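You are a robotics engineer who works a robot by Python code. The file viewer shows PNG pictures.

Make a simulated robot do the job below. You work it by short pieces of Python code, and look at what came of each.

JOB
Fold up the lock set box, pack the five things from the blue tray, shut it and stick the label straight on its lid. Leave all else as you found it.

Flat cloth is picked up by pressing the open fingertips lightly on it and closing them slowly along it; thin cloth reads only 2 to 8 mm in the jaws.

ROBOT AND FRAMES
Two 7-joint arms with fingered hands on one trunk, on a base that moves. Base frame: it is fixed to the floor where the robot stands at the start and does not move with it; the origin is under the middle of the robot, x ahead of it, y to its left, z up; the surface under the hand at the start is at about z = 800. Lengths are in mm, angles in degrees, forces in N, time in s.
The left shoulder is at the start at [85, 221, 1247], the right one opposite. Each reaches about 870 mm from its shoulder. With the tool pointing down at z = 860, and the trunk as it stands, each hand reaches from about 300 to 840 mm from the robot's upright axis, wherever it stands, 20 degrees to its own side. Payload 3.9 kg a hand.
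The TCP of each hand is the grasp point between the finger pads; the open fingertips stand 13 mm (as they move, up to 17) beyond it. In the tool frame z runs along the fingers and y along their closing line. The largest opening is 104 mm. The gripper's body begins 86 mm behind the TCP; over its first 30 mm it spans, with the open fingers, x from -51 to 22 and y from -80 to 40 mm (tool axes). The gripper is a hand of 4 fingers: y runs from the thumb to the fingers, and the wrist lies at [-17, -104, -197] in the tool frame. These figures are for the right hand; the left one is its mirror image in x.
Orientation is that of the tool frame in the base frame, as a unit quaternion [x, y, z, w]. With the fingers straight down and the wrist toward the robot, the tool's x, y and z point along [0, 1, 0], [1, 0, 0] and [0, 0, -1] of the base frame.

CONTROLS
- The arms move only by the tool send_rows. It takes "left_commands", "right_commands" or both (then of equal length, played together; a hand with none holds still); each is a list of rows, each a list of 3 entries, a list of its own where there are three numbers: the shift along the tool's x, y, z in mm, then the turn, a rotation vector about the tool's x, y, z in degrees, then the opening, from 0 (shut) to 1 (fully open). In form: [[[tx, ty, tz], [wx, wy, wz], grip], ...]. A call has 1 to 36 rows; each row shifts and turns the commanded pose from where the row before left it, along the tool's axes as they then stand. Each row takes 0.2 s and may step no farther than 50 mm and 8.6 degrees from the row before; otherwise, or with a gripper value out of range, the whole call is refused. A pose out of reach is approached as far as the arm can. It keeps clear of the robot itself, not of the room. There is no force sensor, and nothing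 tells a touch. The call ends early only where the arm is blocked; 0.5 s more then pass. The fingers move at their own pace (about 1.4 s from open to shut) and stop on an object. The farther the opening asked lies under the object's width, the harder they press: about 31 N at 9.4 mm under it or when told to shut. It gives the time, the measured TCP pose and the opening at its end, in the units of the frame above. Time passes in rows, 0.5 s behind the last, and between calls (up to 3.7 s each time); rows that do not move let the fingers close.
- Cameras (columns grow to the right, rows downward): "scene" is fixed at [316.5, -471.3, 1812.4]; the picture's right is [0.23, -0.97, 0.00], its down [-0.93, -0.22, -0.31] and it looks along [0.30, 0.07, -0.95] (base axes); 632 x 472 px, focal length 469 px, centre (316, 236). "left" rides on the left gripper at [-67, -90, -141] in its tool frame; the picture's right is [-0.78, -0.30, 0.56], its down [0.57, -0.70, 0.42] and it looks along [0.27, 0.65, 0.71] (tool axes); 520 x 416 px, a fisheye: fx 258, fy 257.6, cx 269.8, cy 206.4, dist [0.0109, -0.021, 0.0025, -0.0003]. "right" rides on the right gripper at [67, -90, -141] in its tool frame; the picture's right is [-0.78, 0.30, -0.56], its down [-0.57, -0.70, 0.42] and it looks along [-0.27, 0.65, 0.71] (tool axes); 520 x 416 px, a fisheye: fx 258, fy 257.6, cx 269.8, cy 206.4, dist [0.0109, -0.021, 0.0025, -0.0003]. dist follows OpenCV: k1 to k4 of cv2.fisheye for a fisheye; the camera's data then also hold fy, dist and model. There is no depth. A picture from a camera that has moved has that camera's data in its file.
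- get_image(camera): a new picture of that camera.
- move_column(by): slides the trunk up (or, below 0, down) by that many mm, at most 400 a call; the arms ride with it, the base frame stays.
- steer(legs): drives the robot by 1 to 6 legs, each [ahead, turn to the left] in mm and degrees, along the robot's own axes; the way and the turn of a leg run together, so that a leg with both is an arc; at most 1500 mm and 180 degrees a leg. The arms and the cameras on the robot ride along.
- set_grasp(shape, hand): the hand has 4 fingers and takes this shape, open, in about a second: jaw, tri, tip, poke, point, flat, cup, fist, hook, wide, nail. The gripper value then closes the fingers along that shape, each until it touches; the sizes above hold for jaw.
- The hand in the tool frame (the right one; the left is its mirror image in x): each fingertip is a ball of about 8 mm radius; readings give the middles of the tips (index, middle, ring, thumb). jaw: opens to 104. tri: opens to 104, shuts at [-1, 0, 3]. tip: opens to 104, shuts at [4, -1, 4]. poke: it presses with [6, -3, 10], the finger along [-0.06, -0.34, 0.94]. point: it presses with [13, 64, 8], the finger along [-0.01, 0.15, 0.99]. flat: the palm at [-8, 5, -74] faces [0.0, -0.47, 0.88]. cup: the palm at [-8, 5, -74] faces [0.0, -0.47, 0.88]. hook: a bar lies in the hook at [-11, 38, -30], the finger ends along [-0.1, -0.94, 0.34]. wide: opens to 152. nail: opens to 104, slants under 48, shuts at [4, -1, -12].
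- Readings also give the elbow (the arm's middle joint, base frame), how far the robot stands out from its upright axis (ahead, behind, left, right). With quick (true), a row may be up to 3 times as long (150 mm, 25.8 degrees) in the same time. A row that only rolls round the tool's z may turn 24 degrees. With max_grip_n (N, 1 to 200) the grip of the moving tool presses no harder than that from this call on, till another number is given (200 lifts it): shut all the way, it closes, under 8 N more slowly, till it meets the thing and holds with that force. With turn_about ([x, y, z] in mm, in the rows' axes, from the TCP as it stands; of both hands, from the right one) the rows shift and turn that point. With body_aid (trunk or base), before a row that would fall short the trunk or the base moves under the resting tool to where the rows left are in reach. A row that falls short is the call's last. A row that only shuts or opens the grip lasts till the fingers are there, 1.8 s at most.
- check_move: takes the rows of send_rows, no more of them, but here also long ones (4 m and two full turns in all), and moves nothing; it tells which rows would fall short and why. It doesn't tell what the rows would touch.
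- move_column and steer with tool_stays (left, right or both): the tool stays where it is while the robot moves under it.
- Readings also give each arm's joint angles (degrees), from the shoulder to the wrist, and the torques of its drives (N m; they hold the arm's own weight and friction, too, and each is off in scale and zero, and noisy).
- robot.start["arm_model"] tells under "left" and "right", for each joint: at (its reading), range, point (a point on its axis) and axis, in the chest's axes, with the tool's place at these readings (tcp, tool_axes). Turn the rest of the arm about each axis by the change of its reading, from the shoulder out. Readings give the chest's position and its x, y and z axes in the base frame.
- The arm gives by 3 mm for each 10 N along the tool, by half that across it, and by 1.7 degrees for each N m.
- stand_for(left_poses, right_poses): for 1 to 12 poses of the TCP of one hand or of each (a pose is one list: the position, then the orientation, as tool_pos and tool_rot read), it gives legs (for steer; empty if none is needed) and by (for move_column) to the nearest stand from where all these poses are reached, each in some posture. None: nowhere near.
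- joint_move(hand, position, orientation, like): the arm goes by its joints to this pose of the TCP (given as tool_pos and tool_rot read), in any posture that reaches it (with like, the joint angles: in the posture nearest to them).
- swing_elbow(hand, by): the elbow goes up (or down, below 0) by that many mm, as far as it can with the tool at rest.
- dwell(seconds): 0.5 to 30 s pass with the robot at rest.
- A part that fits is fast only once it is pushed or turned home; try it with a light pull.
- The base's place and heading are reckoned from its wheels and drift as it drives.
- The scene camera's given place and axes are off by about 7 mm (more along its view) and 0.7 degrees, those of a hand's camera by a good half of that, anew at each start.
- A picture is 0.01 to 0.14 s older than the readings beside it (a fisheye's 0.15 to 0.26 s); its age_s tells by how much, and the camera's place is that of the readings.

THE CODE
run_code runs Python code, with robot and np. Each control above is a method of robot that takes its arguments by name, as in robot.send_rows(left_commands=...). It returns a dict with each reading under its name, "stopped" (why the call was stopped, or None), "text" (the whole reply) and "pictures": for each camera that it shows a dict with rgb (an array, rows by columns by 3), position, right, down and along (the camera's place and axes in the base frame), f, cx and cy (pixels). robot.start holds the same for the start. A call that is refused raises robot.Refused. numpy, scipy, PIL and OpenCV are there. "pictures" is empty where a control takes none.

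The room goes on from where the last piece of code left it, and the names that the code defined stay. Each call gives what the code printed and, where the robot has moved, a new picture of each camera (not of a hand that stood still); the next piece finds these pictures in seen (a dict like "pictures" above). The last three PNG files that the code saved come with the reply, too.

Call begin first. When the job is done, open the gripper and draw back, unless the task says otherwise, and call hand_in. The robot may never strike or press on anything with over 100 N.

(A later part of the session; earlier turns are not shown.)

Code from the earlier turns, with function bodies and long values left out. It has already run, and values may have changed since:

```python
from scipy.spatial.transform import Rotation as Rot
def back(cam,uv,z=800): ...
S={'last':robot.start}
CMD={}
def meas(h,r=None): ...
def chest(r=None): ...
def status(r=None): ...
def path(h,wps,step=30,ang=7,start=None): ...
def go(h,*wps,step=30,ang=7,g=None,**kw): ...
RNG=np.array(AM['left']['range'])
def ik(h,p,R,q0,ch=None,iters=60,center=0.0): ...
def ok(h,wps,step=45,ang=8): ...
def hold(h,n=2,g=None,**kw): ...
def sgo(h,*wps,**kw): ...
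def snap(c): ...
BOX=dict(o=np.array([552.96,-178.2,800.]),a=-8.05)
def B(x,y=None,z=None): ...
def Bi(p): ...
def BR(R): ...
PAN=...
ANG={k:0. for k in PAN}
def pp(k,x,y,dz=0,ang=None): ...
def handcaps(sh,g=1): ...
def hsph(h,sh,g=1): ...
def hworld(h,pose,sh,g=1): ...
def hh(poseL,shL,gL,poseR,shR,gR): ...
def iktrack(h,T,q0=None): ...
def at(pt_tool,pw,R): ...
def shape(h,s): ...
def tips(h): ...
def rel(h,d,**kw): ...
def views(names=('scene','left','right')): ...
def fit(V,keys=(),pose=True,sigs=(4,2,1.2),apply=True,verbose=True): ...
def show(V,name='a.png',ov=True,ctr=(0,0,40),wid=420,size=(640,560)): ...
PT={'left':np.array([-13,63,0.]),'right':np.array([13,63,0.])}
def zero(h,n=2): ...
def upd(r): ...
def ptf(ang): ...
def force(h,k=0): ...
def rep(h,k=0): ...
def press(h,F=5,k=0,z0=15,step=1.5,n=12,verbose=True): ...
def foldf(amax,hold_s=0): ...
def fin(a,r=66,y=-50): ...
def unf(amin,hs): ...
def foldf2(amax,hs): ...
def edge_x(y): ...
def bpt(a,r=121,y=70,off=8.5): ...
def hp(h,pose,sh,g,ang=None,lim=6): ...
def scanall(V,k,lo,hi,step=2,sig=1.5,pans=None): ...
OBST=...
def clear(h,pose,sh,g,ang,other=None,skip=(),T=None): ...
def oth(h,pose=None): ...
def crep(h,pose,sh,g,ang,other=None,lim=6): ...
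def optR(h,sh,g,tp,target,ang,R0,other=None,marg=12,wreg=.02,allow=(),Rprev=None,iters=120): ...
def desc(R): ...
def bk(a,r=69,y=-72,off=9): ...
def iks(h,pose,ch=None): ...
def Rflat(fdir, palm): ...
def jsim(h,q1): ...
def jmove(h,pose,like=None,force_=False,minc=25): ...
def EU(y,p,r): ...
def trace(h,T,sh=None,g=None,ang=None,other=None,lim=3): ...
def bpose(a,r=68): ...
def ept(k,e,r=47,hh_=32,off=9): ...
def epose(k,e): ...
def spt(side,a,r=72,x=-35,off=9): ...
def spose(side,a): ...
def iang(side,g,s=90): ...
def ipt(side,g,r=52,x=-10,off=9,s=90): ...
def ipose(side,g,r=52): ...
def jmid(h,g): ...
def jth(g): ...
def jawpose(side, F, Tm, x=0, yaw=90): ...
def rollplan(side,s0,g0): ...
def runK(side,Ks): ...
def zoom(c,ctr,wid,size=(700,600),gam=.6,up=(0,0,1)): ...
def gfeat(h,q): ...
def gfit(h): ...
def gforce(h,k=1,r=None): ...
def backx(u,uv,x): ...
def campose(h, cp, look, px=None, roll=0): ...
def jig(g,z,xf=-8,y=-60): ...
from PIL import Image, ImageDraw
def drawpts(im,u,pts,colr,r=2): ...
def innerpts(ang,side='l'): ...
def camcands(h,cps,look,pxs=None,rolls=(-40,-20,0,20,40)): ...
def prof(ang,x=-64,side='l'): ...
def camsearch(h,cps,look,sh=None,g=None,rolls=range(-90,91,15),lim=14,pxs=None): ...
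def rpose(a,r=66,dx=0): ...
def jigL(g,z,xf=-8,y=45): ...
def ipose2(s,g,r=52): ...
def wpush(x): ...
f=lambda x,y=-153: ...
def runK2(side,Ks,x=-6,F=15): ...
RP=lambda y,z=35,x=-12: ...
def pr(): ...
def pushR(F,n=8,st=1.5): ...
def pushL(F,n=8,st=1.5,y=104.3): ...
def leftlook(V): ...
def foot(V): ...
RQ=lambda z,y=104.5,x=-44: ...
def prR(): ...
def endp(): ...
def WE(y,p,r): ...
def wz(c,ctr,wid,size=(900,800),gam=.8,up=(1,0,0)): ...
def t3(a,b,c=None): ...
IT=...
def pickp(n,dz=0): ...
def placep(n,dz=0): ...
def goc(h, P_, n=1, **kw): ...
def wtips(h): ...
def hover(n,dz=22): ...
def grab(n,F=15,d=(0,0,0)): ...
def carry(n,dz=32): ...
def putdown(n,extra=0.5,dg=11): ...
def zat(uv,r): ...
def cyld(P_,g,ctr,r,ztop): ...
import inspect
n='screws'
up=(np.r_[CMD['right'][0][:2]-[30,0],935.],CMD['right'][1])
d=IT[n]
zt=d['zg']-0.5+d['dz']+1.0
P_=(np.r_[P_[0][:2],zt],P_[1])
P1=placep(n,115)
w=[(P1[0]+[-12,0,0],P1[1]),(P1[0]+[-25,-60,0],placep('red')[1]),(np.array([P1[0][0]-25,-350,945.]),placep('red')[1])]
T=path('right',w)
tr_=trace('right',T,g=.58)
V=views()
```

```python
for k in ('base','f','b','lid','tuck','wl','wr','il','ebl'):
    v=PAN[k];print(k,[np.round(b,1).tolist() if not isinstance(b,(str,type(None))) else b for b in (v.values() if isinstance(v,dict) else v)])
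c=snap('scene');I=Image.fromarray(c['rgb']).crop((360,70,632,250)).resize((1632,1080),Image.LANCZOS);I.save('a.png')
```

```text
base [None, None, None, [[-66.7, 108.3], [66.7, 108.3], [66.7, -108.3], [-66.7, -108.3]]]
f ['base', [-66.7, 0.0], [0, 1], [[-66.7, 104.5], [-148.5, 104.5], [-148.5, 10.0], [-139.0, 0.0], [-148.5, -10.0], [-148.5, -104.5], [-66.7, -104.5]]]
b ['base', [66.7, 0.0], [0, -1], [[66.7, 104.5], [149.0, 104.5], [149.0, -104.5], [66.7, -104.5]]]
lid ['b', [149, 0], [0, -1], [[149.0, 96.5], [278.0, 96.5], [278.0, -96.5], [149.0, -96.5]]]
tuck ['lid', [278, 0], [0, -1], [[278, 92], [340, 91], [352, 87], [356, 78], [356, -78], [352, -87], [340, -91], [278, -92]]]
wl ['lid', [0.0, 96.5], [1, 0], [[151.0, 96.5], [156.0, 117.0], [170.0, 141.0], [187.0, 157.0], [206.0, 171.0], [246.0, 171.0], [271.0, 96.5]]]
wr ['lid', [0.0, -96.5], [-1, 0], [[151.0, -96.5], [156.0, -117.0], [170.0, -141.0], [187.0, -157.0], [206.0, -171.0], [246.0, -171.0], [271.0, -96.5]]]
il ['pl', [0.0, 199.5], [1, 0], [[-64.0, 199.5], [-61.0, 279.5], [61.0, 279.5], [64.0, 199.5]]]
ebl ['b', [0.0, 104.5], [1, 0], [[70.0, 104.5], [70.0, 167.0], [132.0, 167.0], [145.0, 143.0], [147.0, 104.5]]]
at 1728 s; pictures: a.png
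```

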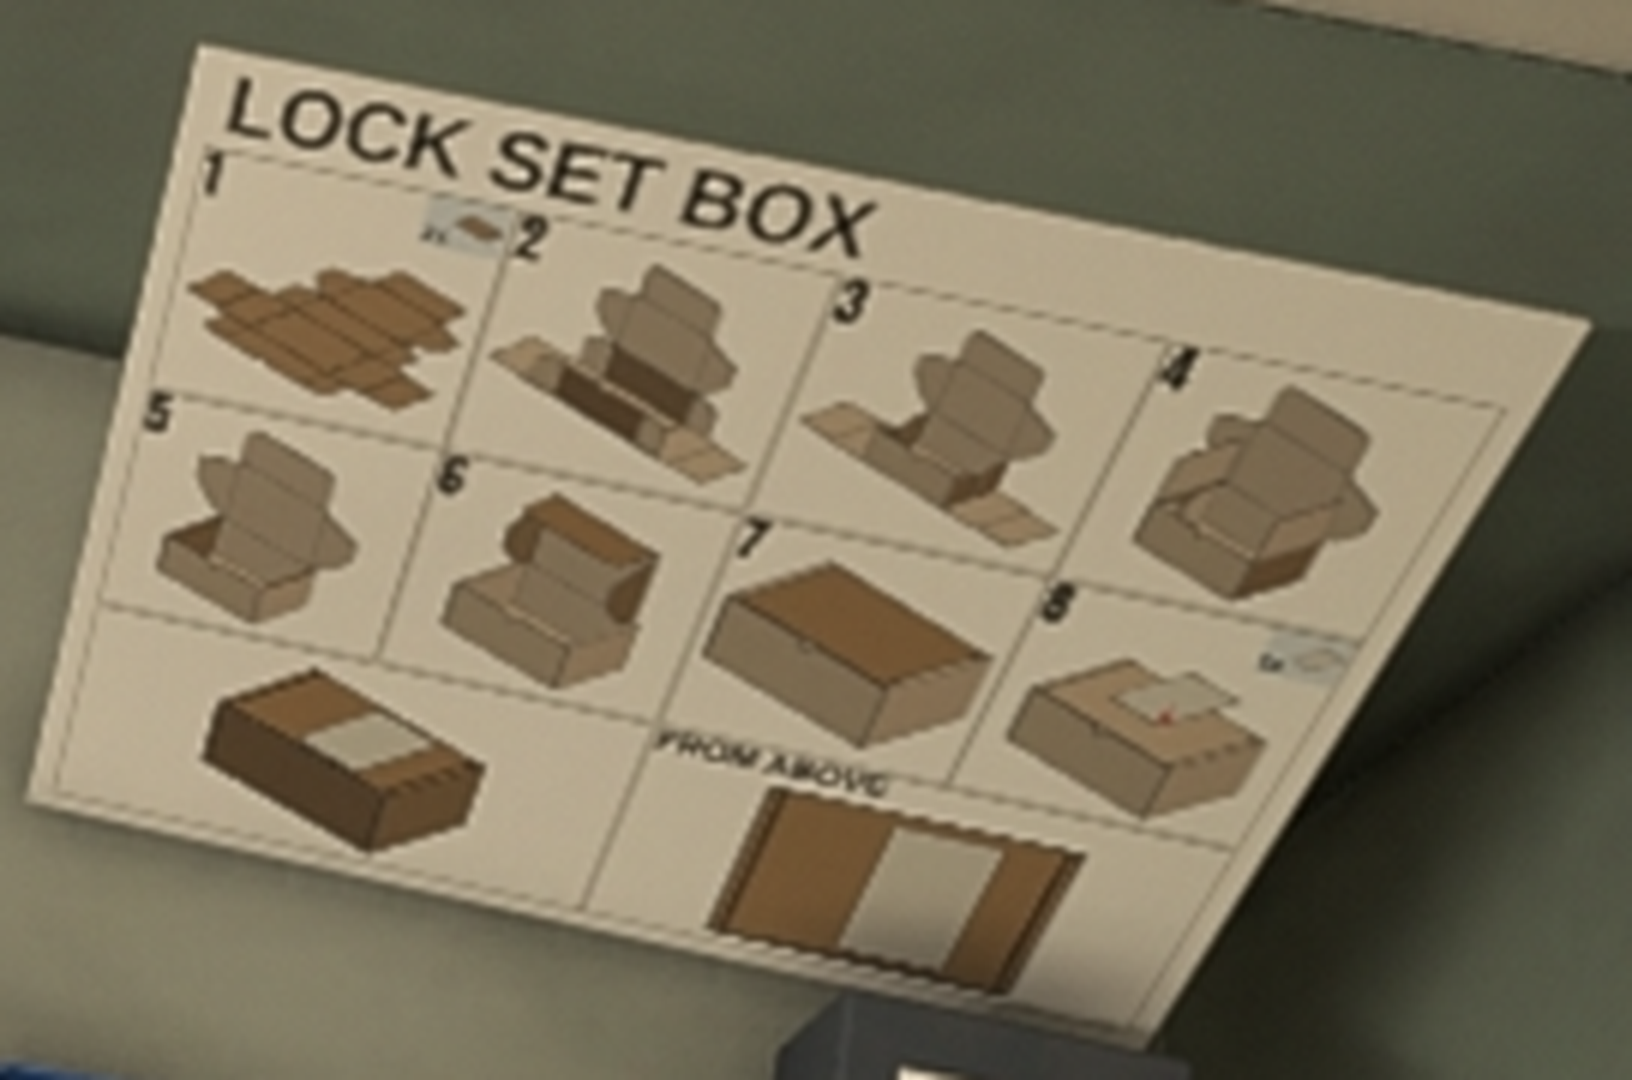

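```python
def RA(zd,yd):
    z=np.array(zd,float);z/=np.linalg.norm(z);y=np.array(yd,float);y-=z*(y@z);y/=np.linalg.norm(y)
    return BR(Rot.from_matrix(np.c_[np.cross(y,z),y,z]))
def A(**k): a=dict(ANG);a.update(k);return a
def nrm(v): return np.array(v,float)/np.linalg.norm(v)
V=views();fit(V,keys=('b','f','lid','tuck','wl','wr'),sigs=(2,1.2))
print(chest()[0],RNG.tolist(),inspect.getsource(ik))
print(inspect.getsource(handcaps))
a12=A(lid=12);sp=pp('lid',149+109,55,9.5,a12);print(sp)
for az in (10,25,40):
  for dn in (0,15,30):
    for ro in (-20,0,20):
        zd=[np.sin(np.radians(az))*np.cos(np.radians(dn)),-np.cos(np.radians(az))*np.cos(np.radians(dn)),-np.sin(np.radians(dn))]
        R=RA(zd,[1,0,0])*Rot.from_euler('z',ro,degrees=True);P_=at(PT['left'],B(sp),R);s=iks('left',P_)
        print(az,dn,ro,s[0][:2] if s else None,crep('left',P_,'point',1,A(lid=12,tuck=118)),crep('left',P_,'point',1,A(lid=12,tuck=80)))
```

```text
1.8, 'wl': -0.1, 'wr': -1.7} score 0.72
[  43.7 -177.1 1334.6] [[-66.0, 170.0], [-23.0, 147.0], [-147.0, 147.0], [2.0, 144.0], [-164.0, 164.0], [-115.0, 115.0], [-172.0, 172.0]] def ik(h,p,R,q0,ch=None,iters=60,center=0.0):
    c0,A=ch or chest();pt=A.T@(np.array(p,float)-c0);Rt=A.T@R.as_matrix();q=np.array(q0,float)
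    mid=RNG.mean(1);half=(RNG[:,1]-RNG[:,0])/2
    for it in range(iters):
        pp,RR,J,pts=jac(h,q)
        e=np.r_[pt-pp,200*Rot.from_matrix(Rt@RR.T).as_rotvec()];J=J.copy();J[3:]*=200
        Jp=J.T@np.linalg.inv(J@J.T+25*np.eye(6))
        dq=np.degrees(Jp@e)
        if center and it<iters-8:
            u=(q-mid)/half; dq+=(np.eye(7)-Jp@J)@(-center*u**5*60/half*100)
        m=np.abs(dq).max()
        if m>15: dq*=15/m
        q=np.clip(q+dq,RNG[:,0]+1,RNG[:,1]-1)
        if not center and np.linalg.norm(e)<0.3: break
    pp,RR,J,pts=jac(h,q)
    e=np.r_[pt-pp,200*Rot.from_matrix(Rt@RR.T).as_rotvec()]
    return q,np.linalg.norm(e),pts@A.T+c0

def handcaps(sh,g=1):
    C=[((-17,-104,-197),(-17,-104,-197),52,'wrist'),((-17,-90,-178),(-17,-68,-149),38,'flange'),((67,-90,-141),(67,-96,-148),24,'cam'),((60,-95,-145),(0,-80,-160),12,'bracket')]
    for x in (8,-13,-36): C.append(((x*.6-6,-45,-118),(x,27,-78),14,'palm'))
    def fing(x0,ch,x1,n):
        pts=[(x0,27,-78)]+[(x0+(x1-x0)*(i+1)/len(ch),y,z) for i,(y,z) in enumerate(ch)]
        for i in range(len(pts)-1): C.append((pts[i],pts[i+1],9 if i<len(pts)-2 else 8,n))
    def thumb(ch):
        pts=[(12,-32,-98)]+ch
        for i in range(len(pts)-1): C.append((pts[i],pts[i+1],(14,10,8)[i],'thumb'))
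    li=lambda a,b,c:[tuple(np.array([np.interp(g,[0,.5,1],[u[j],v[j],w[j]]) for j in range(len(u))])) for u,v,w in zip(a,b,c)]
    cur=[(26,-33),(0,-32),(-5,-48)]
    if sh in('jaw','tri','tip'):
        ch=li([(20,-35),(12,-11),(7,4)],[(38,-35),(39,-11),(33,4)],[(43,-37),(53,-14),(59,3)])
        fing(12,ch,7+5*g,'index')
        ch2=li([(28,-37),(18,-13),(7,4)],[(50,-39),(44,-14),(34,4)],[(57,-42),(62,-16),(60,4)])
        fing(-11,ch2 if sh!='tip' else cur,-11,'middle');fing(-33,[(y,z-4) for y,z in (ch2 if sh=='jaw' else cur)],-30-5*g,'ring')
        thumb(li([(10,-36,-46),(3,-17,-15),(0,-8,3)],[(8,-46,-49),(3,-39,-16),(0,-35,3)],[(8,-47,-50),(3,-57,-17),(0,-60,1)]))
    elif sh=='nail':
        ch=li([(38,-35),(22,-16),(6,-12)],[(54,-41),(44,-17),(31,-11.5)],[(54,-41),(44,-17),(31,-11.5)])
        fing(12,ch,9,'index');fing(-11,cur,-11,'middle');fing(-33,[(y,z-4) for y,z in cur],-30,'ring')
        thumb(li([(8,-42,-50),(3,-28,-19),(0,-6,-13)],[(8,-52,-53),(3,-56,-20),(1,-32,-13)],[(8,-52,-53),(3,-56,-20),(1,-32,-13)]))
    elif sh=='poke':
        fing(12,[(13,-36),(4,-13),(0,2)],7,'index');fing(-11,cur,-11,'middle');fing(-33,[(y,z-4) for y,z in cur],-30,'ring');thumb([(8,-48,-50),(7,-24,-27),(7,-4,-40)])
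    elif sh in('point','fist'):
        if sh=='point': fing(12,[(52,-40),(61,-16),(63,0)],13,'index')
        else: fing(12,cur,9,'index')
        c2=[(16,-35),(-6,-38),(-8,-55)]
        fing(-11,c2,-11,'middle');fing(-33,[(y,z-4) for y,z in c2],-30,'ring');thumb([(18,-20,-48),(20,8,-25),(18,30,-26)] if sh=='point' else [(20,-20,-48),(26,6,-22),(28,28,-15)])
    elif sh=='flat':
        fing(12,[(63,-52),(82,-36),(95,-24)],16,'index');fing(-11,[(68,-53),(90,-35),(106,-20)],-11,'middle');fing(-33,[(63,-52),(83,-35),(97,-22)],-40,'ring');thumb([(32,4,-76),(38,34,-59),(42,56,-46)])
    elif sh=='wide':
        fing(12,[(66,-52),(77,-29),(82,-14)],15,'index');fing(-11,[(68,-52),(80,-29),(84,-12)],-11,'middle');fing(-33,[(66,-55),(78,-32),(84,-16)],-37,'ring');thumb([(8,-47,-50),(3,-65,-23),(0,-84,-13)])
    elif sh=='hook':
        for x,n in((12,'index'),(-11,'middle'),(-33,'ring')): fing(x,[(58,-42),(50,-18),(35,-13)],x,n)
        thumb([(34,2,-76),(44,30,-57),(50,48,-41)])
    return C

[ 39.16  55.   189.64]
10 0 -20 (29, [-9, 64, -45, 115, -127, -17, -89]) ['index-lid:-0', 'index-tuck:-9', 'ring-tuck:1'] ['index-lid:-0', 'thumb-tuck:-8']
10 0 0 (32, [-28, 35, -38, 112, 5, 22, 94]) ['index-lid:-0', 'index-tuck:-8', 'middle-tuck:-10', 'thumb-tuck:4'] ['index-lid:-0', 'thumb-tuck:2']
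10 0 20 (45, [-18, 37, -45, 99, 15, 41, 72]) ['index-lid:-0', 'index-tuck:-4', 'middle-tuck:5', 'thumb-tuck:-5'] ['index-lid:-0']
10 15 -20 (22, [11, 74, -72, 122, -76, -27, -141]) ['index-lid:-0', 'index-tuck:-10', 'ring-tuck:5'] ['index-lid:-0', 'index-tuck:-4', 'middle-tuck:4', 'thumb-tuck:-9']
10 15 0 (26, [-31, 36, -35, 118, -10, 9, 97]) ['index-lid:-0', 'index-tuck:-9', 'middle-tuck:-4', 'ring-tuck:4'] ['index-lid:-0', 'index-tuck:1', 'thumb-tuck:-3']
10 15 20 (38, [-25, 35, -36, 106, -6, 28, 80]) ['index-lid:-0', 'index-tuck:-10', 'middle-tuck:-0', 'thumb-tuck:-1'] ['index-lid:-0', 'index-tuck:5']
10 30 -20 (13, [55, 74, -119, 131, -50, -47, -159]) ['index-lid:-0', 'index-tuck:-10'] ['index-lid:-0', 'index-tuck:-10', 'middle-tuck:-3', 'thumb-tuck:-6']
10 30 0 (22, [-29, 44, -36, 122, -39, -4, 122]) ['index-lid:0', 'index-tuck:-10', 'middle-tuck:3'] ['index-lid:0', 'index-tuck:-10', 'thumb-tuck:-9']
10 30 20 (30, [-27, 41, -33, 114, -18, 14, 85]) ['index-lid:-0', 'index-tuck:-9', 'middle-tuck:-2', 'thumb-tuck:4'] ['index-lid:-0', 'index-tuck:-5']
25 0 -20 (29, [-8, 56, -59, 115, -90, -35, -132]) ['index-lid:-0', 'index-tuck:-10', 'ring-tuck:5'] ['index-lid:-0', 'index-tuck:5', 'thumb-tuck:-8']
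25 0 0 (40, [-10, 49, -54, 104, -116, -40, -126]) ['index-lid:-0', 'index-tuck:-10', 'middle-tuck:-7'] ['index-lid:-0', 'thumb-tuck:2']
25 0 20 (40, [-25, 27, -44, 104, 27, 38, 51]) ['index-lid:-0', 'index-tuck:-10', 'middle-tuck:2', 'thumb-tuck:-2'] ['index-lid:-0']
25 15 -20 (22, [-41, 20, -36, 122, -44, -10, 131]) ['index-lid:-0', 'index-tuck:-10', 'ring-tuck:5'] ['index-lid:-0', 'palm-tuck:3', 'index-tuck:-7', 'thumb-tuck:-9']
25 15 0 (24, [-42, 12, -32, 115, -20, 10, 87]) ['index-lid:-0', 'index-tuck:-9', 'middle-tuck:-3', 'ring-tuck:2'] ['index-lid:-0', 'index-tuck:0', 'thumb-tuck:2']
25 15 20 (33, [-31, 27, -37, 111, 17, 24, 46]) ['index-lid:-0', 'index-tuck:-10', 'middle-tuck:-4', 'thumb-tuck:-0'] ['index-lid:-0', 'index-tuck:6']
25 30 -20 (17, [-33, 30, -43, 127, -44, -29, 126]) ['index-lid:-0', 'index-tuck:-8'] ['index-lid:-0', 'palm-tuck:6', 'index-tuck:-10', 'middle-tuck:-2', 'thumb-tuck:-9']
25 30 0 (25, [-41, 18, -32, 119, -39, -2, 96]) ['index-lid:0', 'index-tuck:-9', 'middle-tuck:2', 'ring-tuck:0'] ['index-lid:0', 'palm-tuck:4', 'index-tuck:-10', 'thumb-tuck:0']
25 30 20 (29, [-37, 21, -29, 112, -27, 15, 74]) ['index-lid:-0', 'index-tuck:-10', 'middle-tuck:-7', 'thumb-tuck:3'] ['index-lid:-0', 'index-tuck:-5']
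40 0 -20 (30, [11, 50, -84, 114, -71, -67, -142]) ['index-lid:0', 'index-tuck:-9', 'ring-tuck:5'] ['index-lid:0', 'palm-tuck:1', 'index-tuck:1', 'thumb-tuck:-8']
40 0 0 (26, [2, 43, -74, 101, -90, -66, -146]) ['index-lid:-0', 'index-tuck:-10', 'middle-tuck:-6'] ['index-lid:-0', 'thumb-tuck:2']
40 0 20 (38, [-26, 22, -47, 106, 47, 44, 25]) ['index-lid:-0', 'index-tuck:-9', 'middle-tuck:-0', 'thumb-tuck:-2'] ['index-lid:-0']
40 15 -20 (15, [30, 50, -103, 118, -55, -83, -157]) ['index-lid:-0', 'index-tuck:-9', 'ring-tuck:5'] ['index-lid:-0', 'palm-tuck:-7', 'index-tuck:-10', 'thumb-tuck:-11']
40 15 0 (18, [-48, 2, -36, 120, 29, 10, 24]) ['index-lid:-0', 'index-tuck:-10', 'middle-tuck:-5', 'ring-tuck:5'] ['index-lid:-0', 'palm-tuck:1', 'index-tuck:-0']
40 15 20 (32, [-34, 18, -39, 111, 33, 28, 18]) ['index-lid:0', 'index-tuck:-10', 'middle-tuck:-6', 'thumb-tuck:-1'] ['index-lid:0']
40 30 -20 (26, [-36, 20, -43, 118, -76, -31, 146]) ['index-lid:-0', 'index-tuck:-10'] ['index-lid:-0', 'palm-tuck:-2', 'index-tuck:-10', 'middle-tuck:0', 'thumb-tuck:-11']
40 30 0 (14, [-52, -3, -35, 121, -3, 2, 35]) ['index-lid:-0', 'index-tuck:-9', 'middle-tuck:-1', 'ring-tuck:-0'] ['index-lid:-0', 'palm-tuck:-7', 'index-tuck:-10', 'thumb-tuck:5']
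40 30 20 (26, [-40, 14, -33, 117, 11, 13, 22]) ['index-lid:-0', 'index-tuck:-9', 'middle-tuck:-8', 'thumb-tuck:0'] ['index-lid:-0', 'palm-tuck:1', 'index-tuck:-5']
at 1728 s; pictures: none, as the robot has not moved
```

```python
print({k:round(float(ANG[k]),1) for k in ('b','f','lid','tuck','wl','wr')},BOX)
ANG.update(lid=0,tuck=0,wl=0,wr=0,b=88.3)
def ZD(az,dn,sg=-1): return [np.sin(np.radians(az))*np.cos(np.radians(dn)),sg*np.cos(np.radians(az))*np.cos(np.radians(dn)),-np.sin(np.radians(dn))]
for yy,ss in ((60,108),(70,109)):
 sp=pp('lid',149+ss,yy,9.5,a12);print(sp)
 for az in (0,12):
  for dn in (-25,-12,0):
    for ro in (0,20,40):
        R=RA(ZD(az,dn),[1,0,0])*Rot.from_euler('z',ro,degrees=True);P_=at(PT['left'],B(sp),R);s=iks('left',P_)
        print(az,dn,ro,s[0][:2] if s else None,crep('left',P_,'point',1,A(lid=12,tuck=114)),crep('left',P_,'point',1,A(lid=12,tuck=90),lim=3))
```

```text
{'b': 88.7, 'f': 89.5, 'lid': -0.8, 'tuck': 1.8, 'wl': -0.1, 'wr': -1.7} {'o': array([ 444.2 , -170.25,  800.  ]), 'a': np.float64(1.4400000000000004)}
[ 39.34  60.   188.66]
0 -25 0 (51, [-10, 40, -54, 93, 20, 55, 103]) ['index-lid:1', 'index-tuck:5', 'middle-tuck:6', 'thumb-tuck:-8'] ['index-lid:1']
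0 -25 20 (44, [-6, 27, -52, 75, 15, 71, 91]) ['index-lid:1', 'index-tuck:5', 'thumb-tuck:-9', 'palm-sl:-6', 'palm-pl:-6', 'palm-il:-0', 'wrist-table:-16', 'flange-table:3'] ['index-lid:1', 'palm-sl:-6', 'palm-pl:-6', 'palm-il:-0', 'wrist-table:-16']
0 -25 40 (24, [6, 19, -58, 53, 19, 91, 76]) ['index-lid:1', 'index-tuck:5', 'palm-efl:2', 'thumb-efl:5', 'palm-ebl:-6', 'flange-sl:2', 'palm-sl:-13', 'thumb-sl:-2', 'palm-pl:-13', 'thumb-pl:-2', 'palm-il:-7', 'thumb-il:2', 'wrist-table:-65', 'flange-table:-35'] ['index-lid:1', 'palm-efl:2', 'palm-ebl:-6', 'flange-sl:2', 'palm-sl:-13', 'thumb-sl:-2', 'palm-pl:-13', 'thumb-pl:-2', 'palm-il:-7', 'thumb-il:2', 'wrist-table:-65', 'flange-table:-35']
0 -12 0 (42, [-14, 45, -49, 102, 16, 41, 100]) ['index-lid:1', 'index-tuck:5', 'middle-tuck:2', 'thumb-tuck:-6'] ['index-lid:1', 'thumb-tuck:-2']
0 -12 20 (56, [-9, 34, -49, 85, 10, 59, 88]) ['index-lid:1', 'index-tuck:5', 'thumb-tuck:-10'] ['index-lid:1']
0 -12 40 (37, [3, 29, -57, 67, 16, 78, 71]) ['index-lid:1', 'index-tuck:5', 'thumb-tuck:6', 'palm-wl:5', 'ring-pl:4', 'ring-il:4', 'wrist-table:-32', 'flange-table:-5'] ['index-lid:1', 'wrist-table:-32', 'flange-table:-5']
0 0 0 (35, [-18, 49, -44, 109, 10, 29, 99]) ['index-lid:1', 'index-tuck:0', 'middle-tuck:-0', 'thumb-tuck:-2'] ['index-lid:1', 'thumb-tuck:-8']
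0 0 20 (50, [-13, 41, -46, 94, 6, 47, 87]) ['index-lid:1', 'index-tuck:3', 'thumb-tuck:-9'] ['index-lid:1']
0 0 40 (49, [1, 39, -57, 79, 15, 66, 67]) ['index-lid:1', 'index-tuck:5', 'thumb-tuck:2', 'palm-wl:2'] ['index-lid:1', 'palm-wl:2']
12 -25 0 (45, [-19, 33, -48, 99, 21, 46, 97]) ['index-lid:1', 'index-tuck:5', 'middle-tuck:1', 'thumb-tuck:-6'] ['index-lid:1', 'thumb-tuck:-1']
12 -25 20 (50, [-11, 27, -52, 84, 24, 64, 81]) ['palm-f:-3', 'index-lid:1', 'index-tuck:5', 'thumb-tuck:-9', 'palm-efl:-6', 'flange-sl:6', 'palm-sl:-12', 'palm-pl:-12', 'palm-il:-5'] ['palm-f:-3', 'index-lid:1', 'palm-efl:-6', 'palm-sl:-12', 'palm-pl:-12', 'palm-il:-5']
12 -25 40 (33, [-3, 15, -49, 62, 16, 82, 72]) ['flange-base:1', 'flange-f:-12', 'palm-f:2', 'index-lid:1', 'index-tuck:5', 'thumb-tuck:3', 'flange-efl:-12', 'palm-efl:-9', 'thumb-efl:1', 'palm-ebl:-2', 'flange-sl:-16', 'palm-sl:-15', 'thumb-sl:-3', 'palm-pl:-15', 'thumb-pl:-3', 'flange-il:-7', 'palm-il:-10', 'thumb-il:-2', 'wrist-table:-34', 'flange-table:-26'] ['flange-base:1', 'flange-f:-12', 'palm-f:2', 'index-lid:1', 'flange-efl:-12', 'palm-efl:-9', 'thumb-efl:1', 'palm-ebl:-2', 'flange-sl:-16', 'palm-sl:-15', 'thumb-sl:-3', 'palm-pl:-15', 'thumb-pl:-3', 'flange-il:-7', 'palm-il:-10', 'thumb-il:-2', 'wrist-table:-34', 'flange-table:-26']
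12 -12 0 (38, [-25, 34, -42, 106, 14, 33, 93]) ['index-lid:1', 'index-tuck:2', 'middle-tuck:-3', 'thumb-tuck:-2'] ['index-lid:1', 'thumb-tuck:-5']
12 -12 20 (51, [-13, 35, -52, 93, 26, 53, 71]) ['index-lid:1', 'index-tuck:4', 'thumb-tuck:-9'] ['index-lid:1']
12 -12 40 (45, [-8, 22, -46, 72, 10, 70, 68]) ['index-lid:1', 'index-tuck:5', 'thumb-tuck:2', 'wrist-table:-19', 'flange-table:-0'] ['index-lid:1', 'wrist-table:-19', 'flange-table:-0']
12 0 0 (32, [-30, 33, -37, 112, 5, 22, 93]) ['index-lid:1', 'index-tuck:-4', 'middle-tuck:-6', 'thumb-tuck:1'] ['index-lid:1', 'thumb-tuck:-9']
12 0 20 (45, [-20, 34, -43, 99, 13, 41, 72]) ['index-lid:1', 'index-tuck:-1', 'thumb-tuck:-9'] ['index-lid:1']
12 0 40 (56, [-9, 34, -50, 84, 16, 59, 58]) ['index-lid:1', 'index-tuck:2', 'thumb-tuck:-1'] ['index-lid:1']
[ 39.16  70.   189.64]
0 -25 0 (51, [-10, 41, -54, 93, 20, 55, 104]) ['index-lid:1', 'index-tuck:4', 'thumb-tuck:-5'] ['index-lid:1']
0 -25 20 (43, [-6, 28, -52, 75, 15, 72, 92]) ['index-lid:1', 'index-tuck:4', 'thumb-tuck:-10', 'palm-sl:2', 'palm-pl:2', 'wrist-table:-15', 'flange-table:4'] ['index-lid:1', 'palm-sl:2', 'palm-pl:2', 'wrist-table:-15']
0 -25 40 (24, [6, 20, -57, 54, 19, 91, 76]) ['index-lid:1', 'index-tuck:4', 'palm-ebl:3', 'palm-sl:-4', 'thumb-sl:5', 'palm-pl:-4', 'ring-pl:4', 'thumb-pl:5', 'palm-il:3', 'ring-il:4', 'wrist-table:-64', 'flange-table:-34'] ['index-lid:1', 'palm-ebl:3', 'palm-sl:-4', 'palm-pl:-4', 'wrist-table:-64', 'flange-table:-34']
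0 -12 0 (42, [-14, 47, -49, 102, 16, 42, 101]) ['index-lid:1', 'index-tuck:4', 'thumb-tuck:-3'] ['index-lid:1', 'thumb-tuck:-1']
0 -12 20 (55, [-5, 41, -56, 87, 21, 60, 82]) ['index-lid:1', 'index-tuck:4', 'thumb-tuck:-7', 'index-wl:6'] ['index-lid:1']
0 -12 40 (37, [-1, 26, -49, 65, 7, 78, 76]) ['index-lid:1', 'index-tuck:4', 'thumb-tuck:5', 'palm-wl:5', 'index-wl:5', 'ring-sl:6', 'ring-pl:6', 'wrist-table:-31', 'flange-table:-4'] ['index-lid:1', 'wrist-table:-31', 'flange-table:-4']
0 0 0 (34, [-19, 50, -44, 110, 11, 30, 99]) ['index-lid:1', 'index-tuck:1', 'thumb-tuck:0', 'index-wl:5'] ['index-lid:1', 'thumb-tuck:-6']
0 0 20 (50, [-13, 42, -45, 94, 6, 48, 87]) ['index-lid:1', 'index-tuck:3', 'thumb-tuck:-5', 'index-wl:5'] ['index-lid:1']
0 0 40 (48, [0, 40, -57, 79, 15, 67, 67]) ['index-lid:1', 'index-tuck:4', 'thumb-tuck:3', 'palm-wl:2', 'index-wl:4'] ['index-lid:1', 'palm-wl:2']
12 -25 0 (44, [-20, 35, -47, 100, 22, 46, 98]) ['index-lid:1', 'index-tuck:4', 'middle-tuck:1', 'thumb-tuck:-6'] ['index-lid:1', 'thumb-tuck:-2']
12 -25 20 (51, [-11, 28, -52, 84, 24, 64, 82]) ['index-lid:1', 'index-tuck:4', 'thumb-tuck:-8', 'palm-efl:4', 'palm-sl:-3', 'palm-pl:-3', 'palm-il:4'] ['index-lid:1', 'palm-sl:-3', 'palm-pl:-3']
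12 -25 40 (33, [-4, 16, -48, 63, 16, 82, 73]) ['flange-f:-2', 'index-lid:1', 'index-tuck:4', 'thumb-tuck:2', 'flange-efl:-2', 'palm-efl:1', 'palm-ebl:5', 'flange-sl:-6', 'palm-sl:-8', 'thumb-sl:0', 'palm-pl:-8', 'thumb-pl:0', 'flange-il:3', 'palm-il:-0', 'thumb-il:5', 'wrist-table:-34', 'flange-table:-25'] ['flange-f:-2', 'index-lid:1', 'flange-efl:-2', 'palm-efl:1', 'flange-sl:-6', 'palm-sl:-8', 'thumb-sl:0', 'palm-pl:-8', 'thumb-pl:0', 'flange-il:3', 'palm-il:-0', 'wrist-table:-34', 'flange-table:-25']
12 -12 0 (37, [-25, 35, -41, 107, 15, 34, 94]) ['index-lid:1', 'index-tuck:2', 'middle-tuck:-2', 'thumb-tuck:-1'] ['index-lid:1', 'thumb-tuck:-6']
12 -12 20 (50, [-16, 33, -47, 92, 19, 53, 76]) ['index-lid:1', 'index-tuck:4', 'thumb-tuck:-8'] ['index-lid:1']
12 -12 40 (44, [-9, 24, -45, 73, 11, 71, 68]) ['index-lid:1', 'index-tuck:4', 'thumb-tuck:1', 'wrist-table:-18', 'flange-table:1'] ['index-lid:1', 'wrist-table:-18', 'flange-table:1']
12 0 0 (32, [-30, 35, -37, 112, 5, 23, 93]) ['index-lid:1', 'index-tuck:-2', 'middle-tuck:-2', 'thumb-tuck:2'] ['index-lid:1', 'thumb-tuck:-10']
12 0 20 (44, [-20, 36, -43, 100, 14, 42, 73]) ['index-lid:1', 'index-tuck:0', 'thumb-tuck:-8'] ['index-lid:1']
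12 0 40 (55, [-9, 35, -49, 84, 16, 60, 59]) ['index-lid:1', 'index-tuck:2', 'thumb-tuck:-1'] ['index-lid:1']
at 1728 s; pictures: none, as the robot has not moved
```

```python
PH=16
aS=A(lid=PH)
def supp(az,dn,ro,yy=-78,ss=109,off=0):
    R=RA(ZD(az,dn,1),[1,0,0])*Rot.from_euler('z',-ro,degrees=True);return at(PT['right'],B(pp('lid',149+ss,yy,9.5+off,aS)),R)
for az in (0,8):
  for dn in (-14,-7,0):
    for ro in (15,25,35):
        P_=supp(az,dn,ro);s=iks('right',P_)
        print(az,dn,ro,s[0][:2] if s else None,[c for t in (116,100,80) for c in crep('right',P_,'point',1,A(lid=PH,tuck=t),lim=4) if c[:9]!='index-lid'])
def mind(h,P_,sh,g,ang,other=None,tp=None,ex=20):
    out,n=clear(h,P_,sh,g,ang,other);X=hsph(h,sh,g)[0];m=np.linalg.norm(X-tp,axis=1)>ex
    best=min(((d[m].min()-(10 if k=='other' or k in OBST else 0),k,n[m][d[m].argmin()]) for k,d in out.items()));return round(float(best[0]),1),best[1],str(best[2])
oR=hworld('right',supp(0,-7,25),'point',1)[:2]
st=[(0,0),(PH,6),(PH,40),(PH,80),(PH,116)]
res=[]
for yw in (-10,-35,-60,-85):
  for pt in (-35,-15,5):
    for rl in (-25,0,25):
        R=EU(yw,pt,rl);row=[]
        for l,t in st:
            a=A(lid=l,tuck=t);P_=at(PT['left'],B(pp('tuck',278+63,-65,-9.3,a)),R)
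            row.append(mind('left',P_,'point',1,a,oR,PT['left'])[0])
        P0=at(PT['left'],B(pp('tuck',278+63,-65,-9.3,A())),R)
        s0=iks('left',P0);s1=iks('left',P_)
        print(yw,pt,rl,row,s0[0][0] if s0 else None,s1[0][0] if s1 else None)
```

```text
0 -14 15 (57, [-2, 41, -60, 87, 19, 58, 90]) ['thumb-tuck:2', 'index-wr:2', 'thumb-tuck:2', 'index-wr:2', 'index-wr:2']
0 -14 25 (48, [1, 35, -60, 77, 17, 67, 84]) ['thumb-tuck:-1', 'index-wr:2', 'wrist-table:-7', 'index-wr:2', 'wrist-table:-7', 'index-wr:2', 'wrist-table:-7']
0 -14 35 (38, [7, 31, -65, 68, 21, 77, 75]) ['thumb-tuck:-1', 'index-wr:2', 'wrist-table:-29', 'flange-table:-3', 'index-wr:2', 'wrist-table:-29', 'flange-table:-3', 'index-wr:2', 'wrist-table:-29', 'flange-table:-3']
0 -7 15 (54, [-7, 41, -52, 90, 9, 51, 94]) ['thumb-tuck:3', 'index-wr:2', 'thumb-tuck:1', 'index-wr:2', 'index-wr:2']
0 -7 25 (55, [-4, 35, -52, 81, 6, 60, 88]) ['thumb-tuck:1', 'index-wr:2', 'index-wr:2', 'index-wr:2']
0 -7 35 (45, [3, 34, -59, 73, 13, 70, 77]) ['thumb-tuck:1', 'index-wr:2', 'wrist-table:-8', 'wrist-tray:-4', 'index-wr:2', 'wrist-table:-8', 'wrist-tray:-4', 'index-wr:2', 'wrist-table:-8', 'wrist-tray:-4']
0 0 15 (49, [-9, 44, -50, 95, 6, 44, 93]) ['index-tuck:3', 'index-wr:1', 'thumb-tuck:1', 'index-wr:1', 'index-wr:1']
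0 0 25 (58, [-6, 39, -50, 86, 4, 54, 87]) ['index-tuck:3', 'thumb-tuck:3', 'index-wr:1', 'index-wr:1', 'index-wr:1']
0 0 35 (52, [2, 39, -57, 79, 10, 63, 75]) ['index-tuck:4', 'thumb-tuck:3', 'index-wr:1', 'wrist-tray:-7', 'index-wr:1', 'wrist-tray:-7', 'index-wr:1', 'wrist-tray:-7']
8 -14 15 (54, [-12, 33, -49, 90, 12, 52, 90]) ['thumb-tuck:-2', 'thumb-tuck:-5']
8 -14 25 (53, [-3, 35, -59, 83, 23, 62, 76]) ['thumb-tuck:-6', 'thumb-tuck:3']
8 -14 35 (44, [-1, 28, -57, 73, 18, 71, 73]) ['thumb-tuck:-7', 'wrist-table:-23', 'flange-table:1', 'wrist-table:-23', 'flange-table:1', 'wrist-table:-23', 'flange-table:1']
8 -7 15 (50, [-14, 36, -47, 94, 9, 46, 89]) ['index-tuck:3', 'thumb-tuck:-1', 'index-wr:4', 'thumb-tuck:-5', 'index-wr:4', 'index-wr:4']
8 -7 25 (56, [-5, 39, -57, 88, 21, 56, 73]) ['index-tuck:3', 'thumb-tuck:-4', 'index-wr:4', 'thumb-tuck:2', 'index-wr:4', 'index-wr:4']
8 -7 35 (50, [-2, 33, -56, 78, 16, 65, 70]) ['index-tuck:4', 'thumb-tuck:-6', 'index-wr:4', 'wrist-table:-5', 'index-wr:4', 'wrist-table:-5', 'index-wr:4', 'wrist-table:-5']
8 0 15 (46, [-16, 38, -45, 98, 5, 39, 87]) ['index-tuck:1', 'thumb-tuck:1', 'index-wr:3', 'thumb-tuck:-5', 'index-wr:3', 'index-wr:3']
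8 0 25 (53, [-13, 35, -45, 90, 4, 49, 81]) ['index-tuck:2', 'thumb-tuck:-1', 'index-wr:3', 'thumb-tuck:1', 'index-wr:3', 'index-wr:3']
8 0 35 (57, [-3, 38, -55, 84, 15, 58, 67]) ['index-tuck:2', 'thumb-tuck:-3', 'index-wr:3', 'index-wr:3', 'index-wr:3']
-10 -35 -25 [-6.5, -7.4, 2.9, 12.7, 17.6] 21 33
-10 -35 0 [-3.6, -5.4, 4.0, 15.5, 18.2] 25 34
-10 -35 25 [-3.1, -6.5, 2.4, 14.0, 10.2] 30 33
-10 -15 -25 [-7.4, -0.8, 9.1, 17.3, 17.3] 11 17
-10 -15 0 [-5.6, -0.2, 10.1, 19.6, 18.6] 19 23
-10 -15 25 [-6.9, -2.4, 8.0, 17.9, 10.6] 19 27
-10 5 -25 [-1.1, 5.5, 14.6, 18.9, 14.6] 19 8
-10 5 0 [-0.8, 5.9, 15.6, 21.2, 17.2] 12 18
-10 5 25 [-3.4, 3.3, 13.0, 19.5, 10.4] 18 15
-35 -35 -25 [-11.1, -9.7, -9.9, -8.5, -7.4] 26 32
-35 -35 0 [-6.4, -5.7, -3.0, 7.7, 18.2] 17 27
-35 -35 25 [-2.0, -5.8, 2.3, 14.1, 16.4] 23 33
-35 -15 -25 [-9.1, -7.8, -8.3, 2.5, 6.6] 16 17
-35 -15 0 [-5.5, 0.7, 10.8, 19.5, 19.2] 10 12
-35 -15 25 [-5.5, -2.9, 7.3, 18.0, 14.9] 18 22
-35 5 -25 [-3.7, 1.3, 11.6, 18.5, 11.8] 14 9
-35 5 0 [-0.5, 6.3, 15.9, 21.1, 16.9] 12 12
-35 5 25 [-5.1, 1.2, 11.4, 19.7, 12.4] 12 22
-60 -35 -25 [-8.1, -10.4, -10.0, -10.1, -15.3] 46 42
-60 -35 0 [-10.0, -8.6, -9.4, -6.2, -3.7] 28 30
-60 -35 25 [-5.0, -7.0, -0.9, 9.9, 19.4] 19 28
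-60 -15 -25 [-5.1, -4.2, 1.2, -1.3, -9.8] 39 32
-60 -15 0 [-4.9, -1.8, 7.0, 18.1, 11.0] 20 16
-60 -15 25 [-5.8, -2.9, 7.4, 18.0, 19.2] 10 13
-60 5 -25 [3.7, 8.6, 18.0, 17.1, -3.1] 27 23
-60 5 0 [0.2, 6.9, 16.4, 21.1, 16.3] 17 11
-60 5 25 [-5.4, 0.3, 10.6, 19.8, 15.2] 16 13
-85 -35 -25 [-2.9, -6.8, -11.4, -14.0, -21.9] 54 61
-85 -35 0 [-12.8, -14.8, -14.0, -13.5, -8.9] 51 43
-85 -35 25 [-9.2, -6.2, -6.7, -4.1, -5.2] 36 34
-85 -15 -25 [-3.5, 0.5, 5.7, -4.1, -10.4] 58 53
-85 -15 0 [-8.8, -10.2, -1.2, 8.6, -7.9] 44 34
-85 -15 25 [-7.3, -4.5, -5.9, 5.5, 15.6] 26 20
-85 5 -25 [5.8, 12.2, 20.6, 15.1, -10.3] 45 40
-85 5 0 [1.0, 7.5, 17.0, 21.0, 5.0] 35 18
-85 5 25 [-5.4, 0.2, 10.5, 19.8, 18.3] 16 10
at 1728 s; pictures: none, as the robot has not moved
```

```python
from scipy.spatial.transform import Slerp
SUP=supp(2,-8,22)
Rs=Slerp([0,45,120],Rot.concatenate([EU(-80,10,-25),EU(-78,3,-12),EU(-70,-8,8)]))
def pushT(t,l=None,off=0,r=63,yy=-66):
    a=A(lid=PH if l is None else l,tuck=t);return at(PT['left'],B(pp('tuck',278+r,yy,-9.3-off,a)),Rs(min(max(t,0),120))),a
oR=hworld('right',SUP,'point',1)[:2]
for t,l in ((0,0),(5,PH),(20,PH),(45,PH),(70,PH),(95,PH),(116,PH),(125,PH)):
    P_,a=pushT(t,l);print(t,mind('left',P_,'point',1,a,oR,PT['left']),hh(P_,'point',1,SUP,'point',1),iks('left',P_)[0])
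print(iks('right',SUP)[:3])
pre=(SUP[0]+[-15,-90,25],SUP[1]);print(iks('right',pre)[:2])
print(iktrack('right',path('right',[(CMD['right'][0]+[-10,-40,40],CMD['right'][1]),pre,SUP])))
print(trace('right',path('right',[(CMD['right'][0]+[-10,-40,40],CMD['right'][1]),pre,SUP]),'point',1))
status()
```

```text
0 (8.4, 'tuck', 'index') (86.8, 'index', 'index') (44, [70, 51, -68, 100, 112, -67, -11], [386.0, 189.0, 1313.0])
5 (13.1, 'tuck', 'thumb') (69.5, 'index', 'index') (29, [88, 58, -103, 98, -44, 48, 143], [381.0, 196.0, 1389.0])
20 (14.9, 'tuck', 'thumb') (67.3, 'index', 'index') (27, [88, 61, -104, 105, -48, 41, 145], [372.0, 208.0, 1394.0])
45 (18.0, 'tuck', 'thumb') (61.5, 'index', 'index') (24, [90, 65, -109, 114, -57, 29, 148], [361.0, 220.0, 1401.0])
70 (20.7, 'tuck', 'index') (45.7, 'index', 'thumb') (17, [104, 59, -130, 121, -53, 5, 146], [370.0, 189.0, 1446.0])
95 (19.9, 'tuck', 'index') (24.7, 'index', 'thumb') (12, [91, 62, -129, 132, -8, -19, 87], [366.0, 216.0, 1394.0])
116 (14.7, 'tuck', 'ring') (15.7, 'index', 'thumb') (15, [81, 61, -125, 129, -19, -27, 89], [363.0, 224.0, 1354.0])
125 (9.3, 'tuck', 'ring') (16.7, 'index', 'thumb') (16, [76, 61, -122, 128, -20, -27, 87], [359.0, 229.0, 1338.0])
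[(58, [-3, 40, -57, 86, 17, 57, 82], [106.0, -568.0, 1096.0]), (58, [-7, 36, -51, 84, 7, 57, 88], [87.0, -551.0, 1086.0]), (56, [3, 44, -65, 88, 26, 59, 76], [129.0, -584.0, 1109.0])]
[(52, [-11, 48, -47, 90, 11, 63, 92], [71.0, -603.0, 1128.0]), (51, [-5, 54, -56, 92, 21, 64, 86], [94.0, -621.0, 1144.0])]
(np.float64(0.0), 2, [15, 50, -82, 92, 43, 64, 66], array([ 179., -602., 1135.]))
{}
left p [433.3   4.8 948.6] err [-1.02  0.02 -2.4 ] aerr [-0.01 -0.23 -0.12] gap 47.3 q [96, 76, -146, 115, -6, 24, 51]
right p [ 433.1 -353.   941.3] err [ 1.39 -3.   -3.7 ] aerr [ 0.44 -0.12 -0.09] gap 60.6 q [81, 81, -132, 123, -7, 2, 60]
t 1727.6 stopped None
at 1728 s; pictures: none, as the robot has not moved
```

```python
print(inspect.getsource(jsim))
sgo('right',CMD['right'][0]+[0,-60,40],verbose=False)
shape('right','jaw');shape('right','point')
sgo('left',CMD['left'][0]+[-10,15,50],verbose=False)
shape('left','point')
r=jmove('right',pre,like=[-5,54,-56,92,21,64,86])
print(S['last']['right_fingertips'],S['last']['left_fingertips'])
```

```text
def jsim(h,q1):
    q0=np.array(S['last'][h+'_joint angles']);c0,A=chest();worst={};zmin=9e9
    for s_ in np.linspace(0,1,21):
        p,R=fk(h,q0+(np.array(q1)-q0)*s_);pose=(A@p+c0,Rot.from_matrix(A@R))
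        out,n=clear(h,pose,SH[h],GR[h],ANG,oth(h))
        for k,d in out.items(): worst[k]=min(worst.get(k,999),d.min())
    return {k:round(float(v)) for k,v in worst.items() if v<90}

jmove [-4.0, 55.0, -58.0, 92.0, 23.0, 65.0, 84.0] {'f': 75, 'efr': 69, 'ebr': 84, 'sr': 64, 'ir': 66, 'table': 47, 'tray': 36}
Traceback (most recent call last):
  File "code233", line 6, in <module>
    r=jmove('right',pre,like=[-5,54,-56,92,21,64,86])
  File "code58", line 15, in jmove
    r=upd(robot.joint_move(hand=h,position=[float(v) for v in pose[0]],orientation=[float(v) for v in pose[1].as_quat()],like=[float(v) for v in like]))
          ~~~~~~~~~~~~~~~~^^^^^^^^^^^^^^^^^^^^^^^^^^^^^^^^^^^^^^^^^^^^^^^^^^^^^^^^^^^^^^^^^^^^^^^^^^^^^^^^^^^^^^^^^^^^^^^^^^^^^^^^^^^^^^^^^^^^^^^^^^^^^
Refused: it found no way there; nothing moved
at 1734 s; pictures: scene, right, left
```

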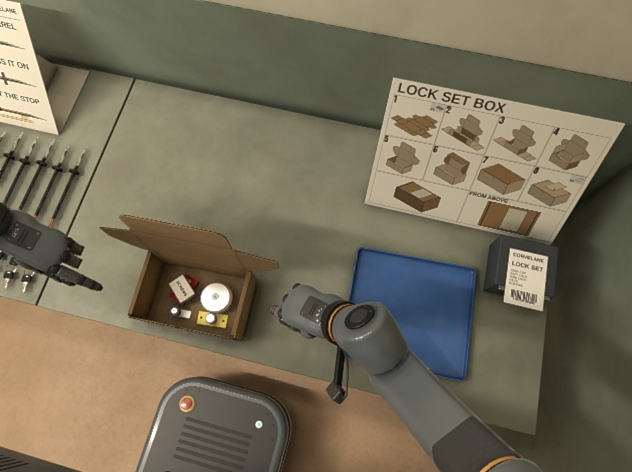

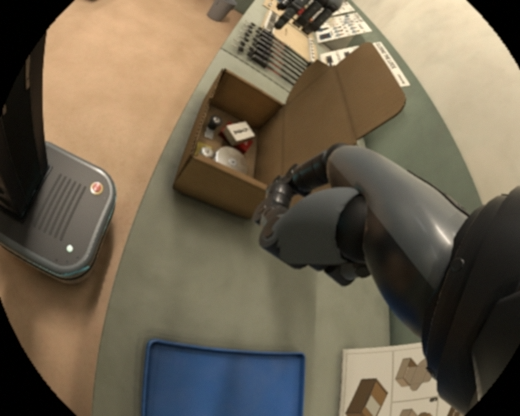

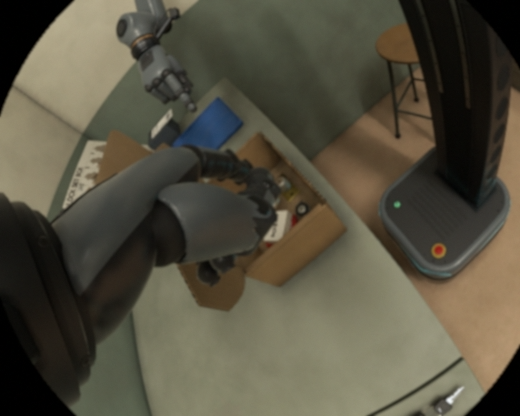

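```python
w=[pre]
print(ok('right',w),iktrack('right',path('right',w)),trace('right',path('right',w)))
r=sgo('right',*w)
print(S['last']['right_fingertips'],S['last']['left_fingertips'],S['last']['right_elbow'] if 'right_elbow' in S['last'] else S['last'].keys())
```

```text
every row is in reach
right fingertips at the last pose, as now bent (base frame): [[462.0, -337.0, 1007.0], [409.0, -388.0, 953.0], [413.0, -390.0, 934.0], [433.0, -364.0, 998.0]] (np.float64(0.0), 16, [17, 63, -86, 97, 44, 72, 70], array([ 172., -647., 1189.])) {}
left p [424.3  20.1 998.7] err [-0.02  0.32 -2.3 ] aerr [-0.01 -0.23 -0.12] gap 0.2 q [103, 86, -148, 118, -22, 31, 65]
right p [ 413.7 -334.3  973.7] err [ 3.2  -2.35 -3.79] aerr [ 0.3  -0.2  -0.08] gap 0.0 q [33, 62, -107, 96, 56, 81, 64]
t 1737.5 stopped None
[[11.6, 58.3, 2.9], [-10.5, -7.2, -56.6], [-30.3, -9.2, -60.5], [17.8, 30.1, -25.8]] [[-13.5, 62.4, -0.3], [10.8, -6.7, -55.8], [29.6, -10.2, -61.0], [-18.3, 30.5, -27.5]] [226.6, -641.1, 1209.2]
at 1738 s; pictures: scene, right
```

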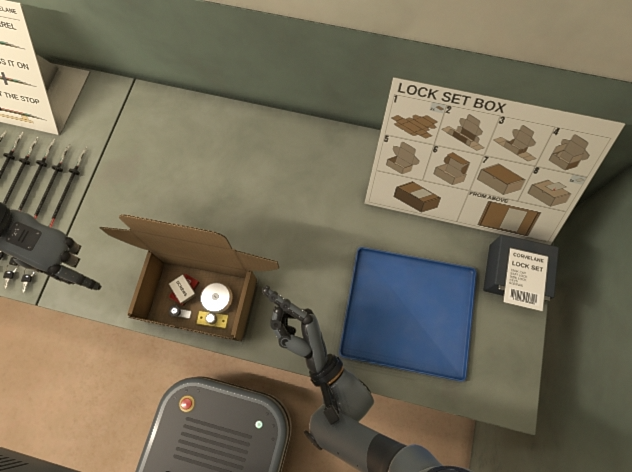

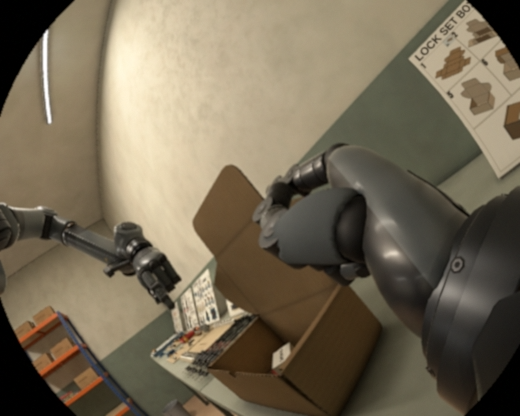

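```python
def gotip(h,tgt,R,k=0,n=2,tol=1.0,**kw):
    tp=np.array(S['last'][h+'_fingertips'][k]);P_=at(tp,B(tgt),R);go(h,P_,verbose=False,**kw)
    for i in range(n):
        hold(h,1,verbose=False);e=tips(h)[k]-np.array(tgt,float)
        if np.linalg.norm(e)<tol or np.linalg.norm(e)>12: break
        rel(h,-e,verbose=False)
    S['toff'+h]=CMD[h][0]+R.apply(tp)-B(tgt)
    return (tips(h)[k]-np.array(tgt,float)).round(1)
sp=pp('lid',149+109,-78,9.5,aS);print(sp)
print(gotip('right',sp,SUP[1]),S['last']['right_fingertips'],S['last']['right_elbow'])
P0,_=pushT(0,0,off=12)
w=[(np.array([430,20,1110.]),CMD['left'][1]),(P0[0]+[0,60,55],P0[1]),(P0[0]+[0,0,45],P0[1]),P0]
T=path('left',w);tr_=trace('left',T);print(tr_,iktrack('left',T),ok('left',w))
if not [v for v in tr_.values() if v[0]<2]: sgo('left',*w)
V=views();show(V,'a.png',ctr=(40,-40,200),wid=420)
```

```text
[ 33.01 -78.   187.54]
[0.1 0.2 0.3] [[11.6, 58.3, 2.9], [-10.5, -7.2, -56.6], [-30.3, -9.2, -60.5], [17.8, 30.1, -25.8]] [253.3, -596.9, 1170.5]
{} (np.float64(0.0), 7, [88, 50, -104, 80, -36, 57, 135], array([ 401.,  160., 1381.])) every row is in reach
left fingertips at the last pose, as now bent (base frame): [[541.0, -234.0, 1075.0], [573.0, -164.0, 1127.0], [591.0, -157.0, 1124.0], [542.0, -205.0, 1106.0]]
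left p [ 540.4 -167.3 1076.9] err [-0.61  2.43 -4.18] aerr [-0.01 -0.36 -0.11] gap 0.2 q [98, 48, -120, 83, -20, 52, 126]
right p [ 429.8 -245.1  955.2] err [ 2.46 -1.97 -2.57] aerr [ 0.2  -0.19 -0.22] gap 0.0 q [34, 50, -105, 93, 62, 75, 57]
t 1744.0 stopped None
at 1744 s; pictures: scene, right, left, a.png
```

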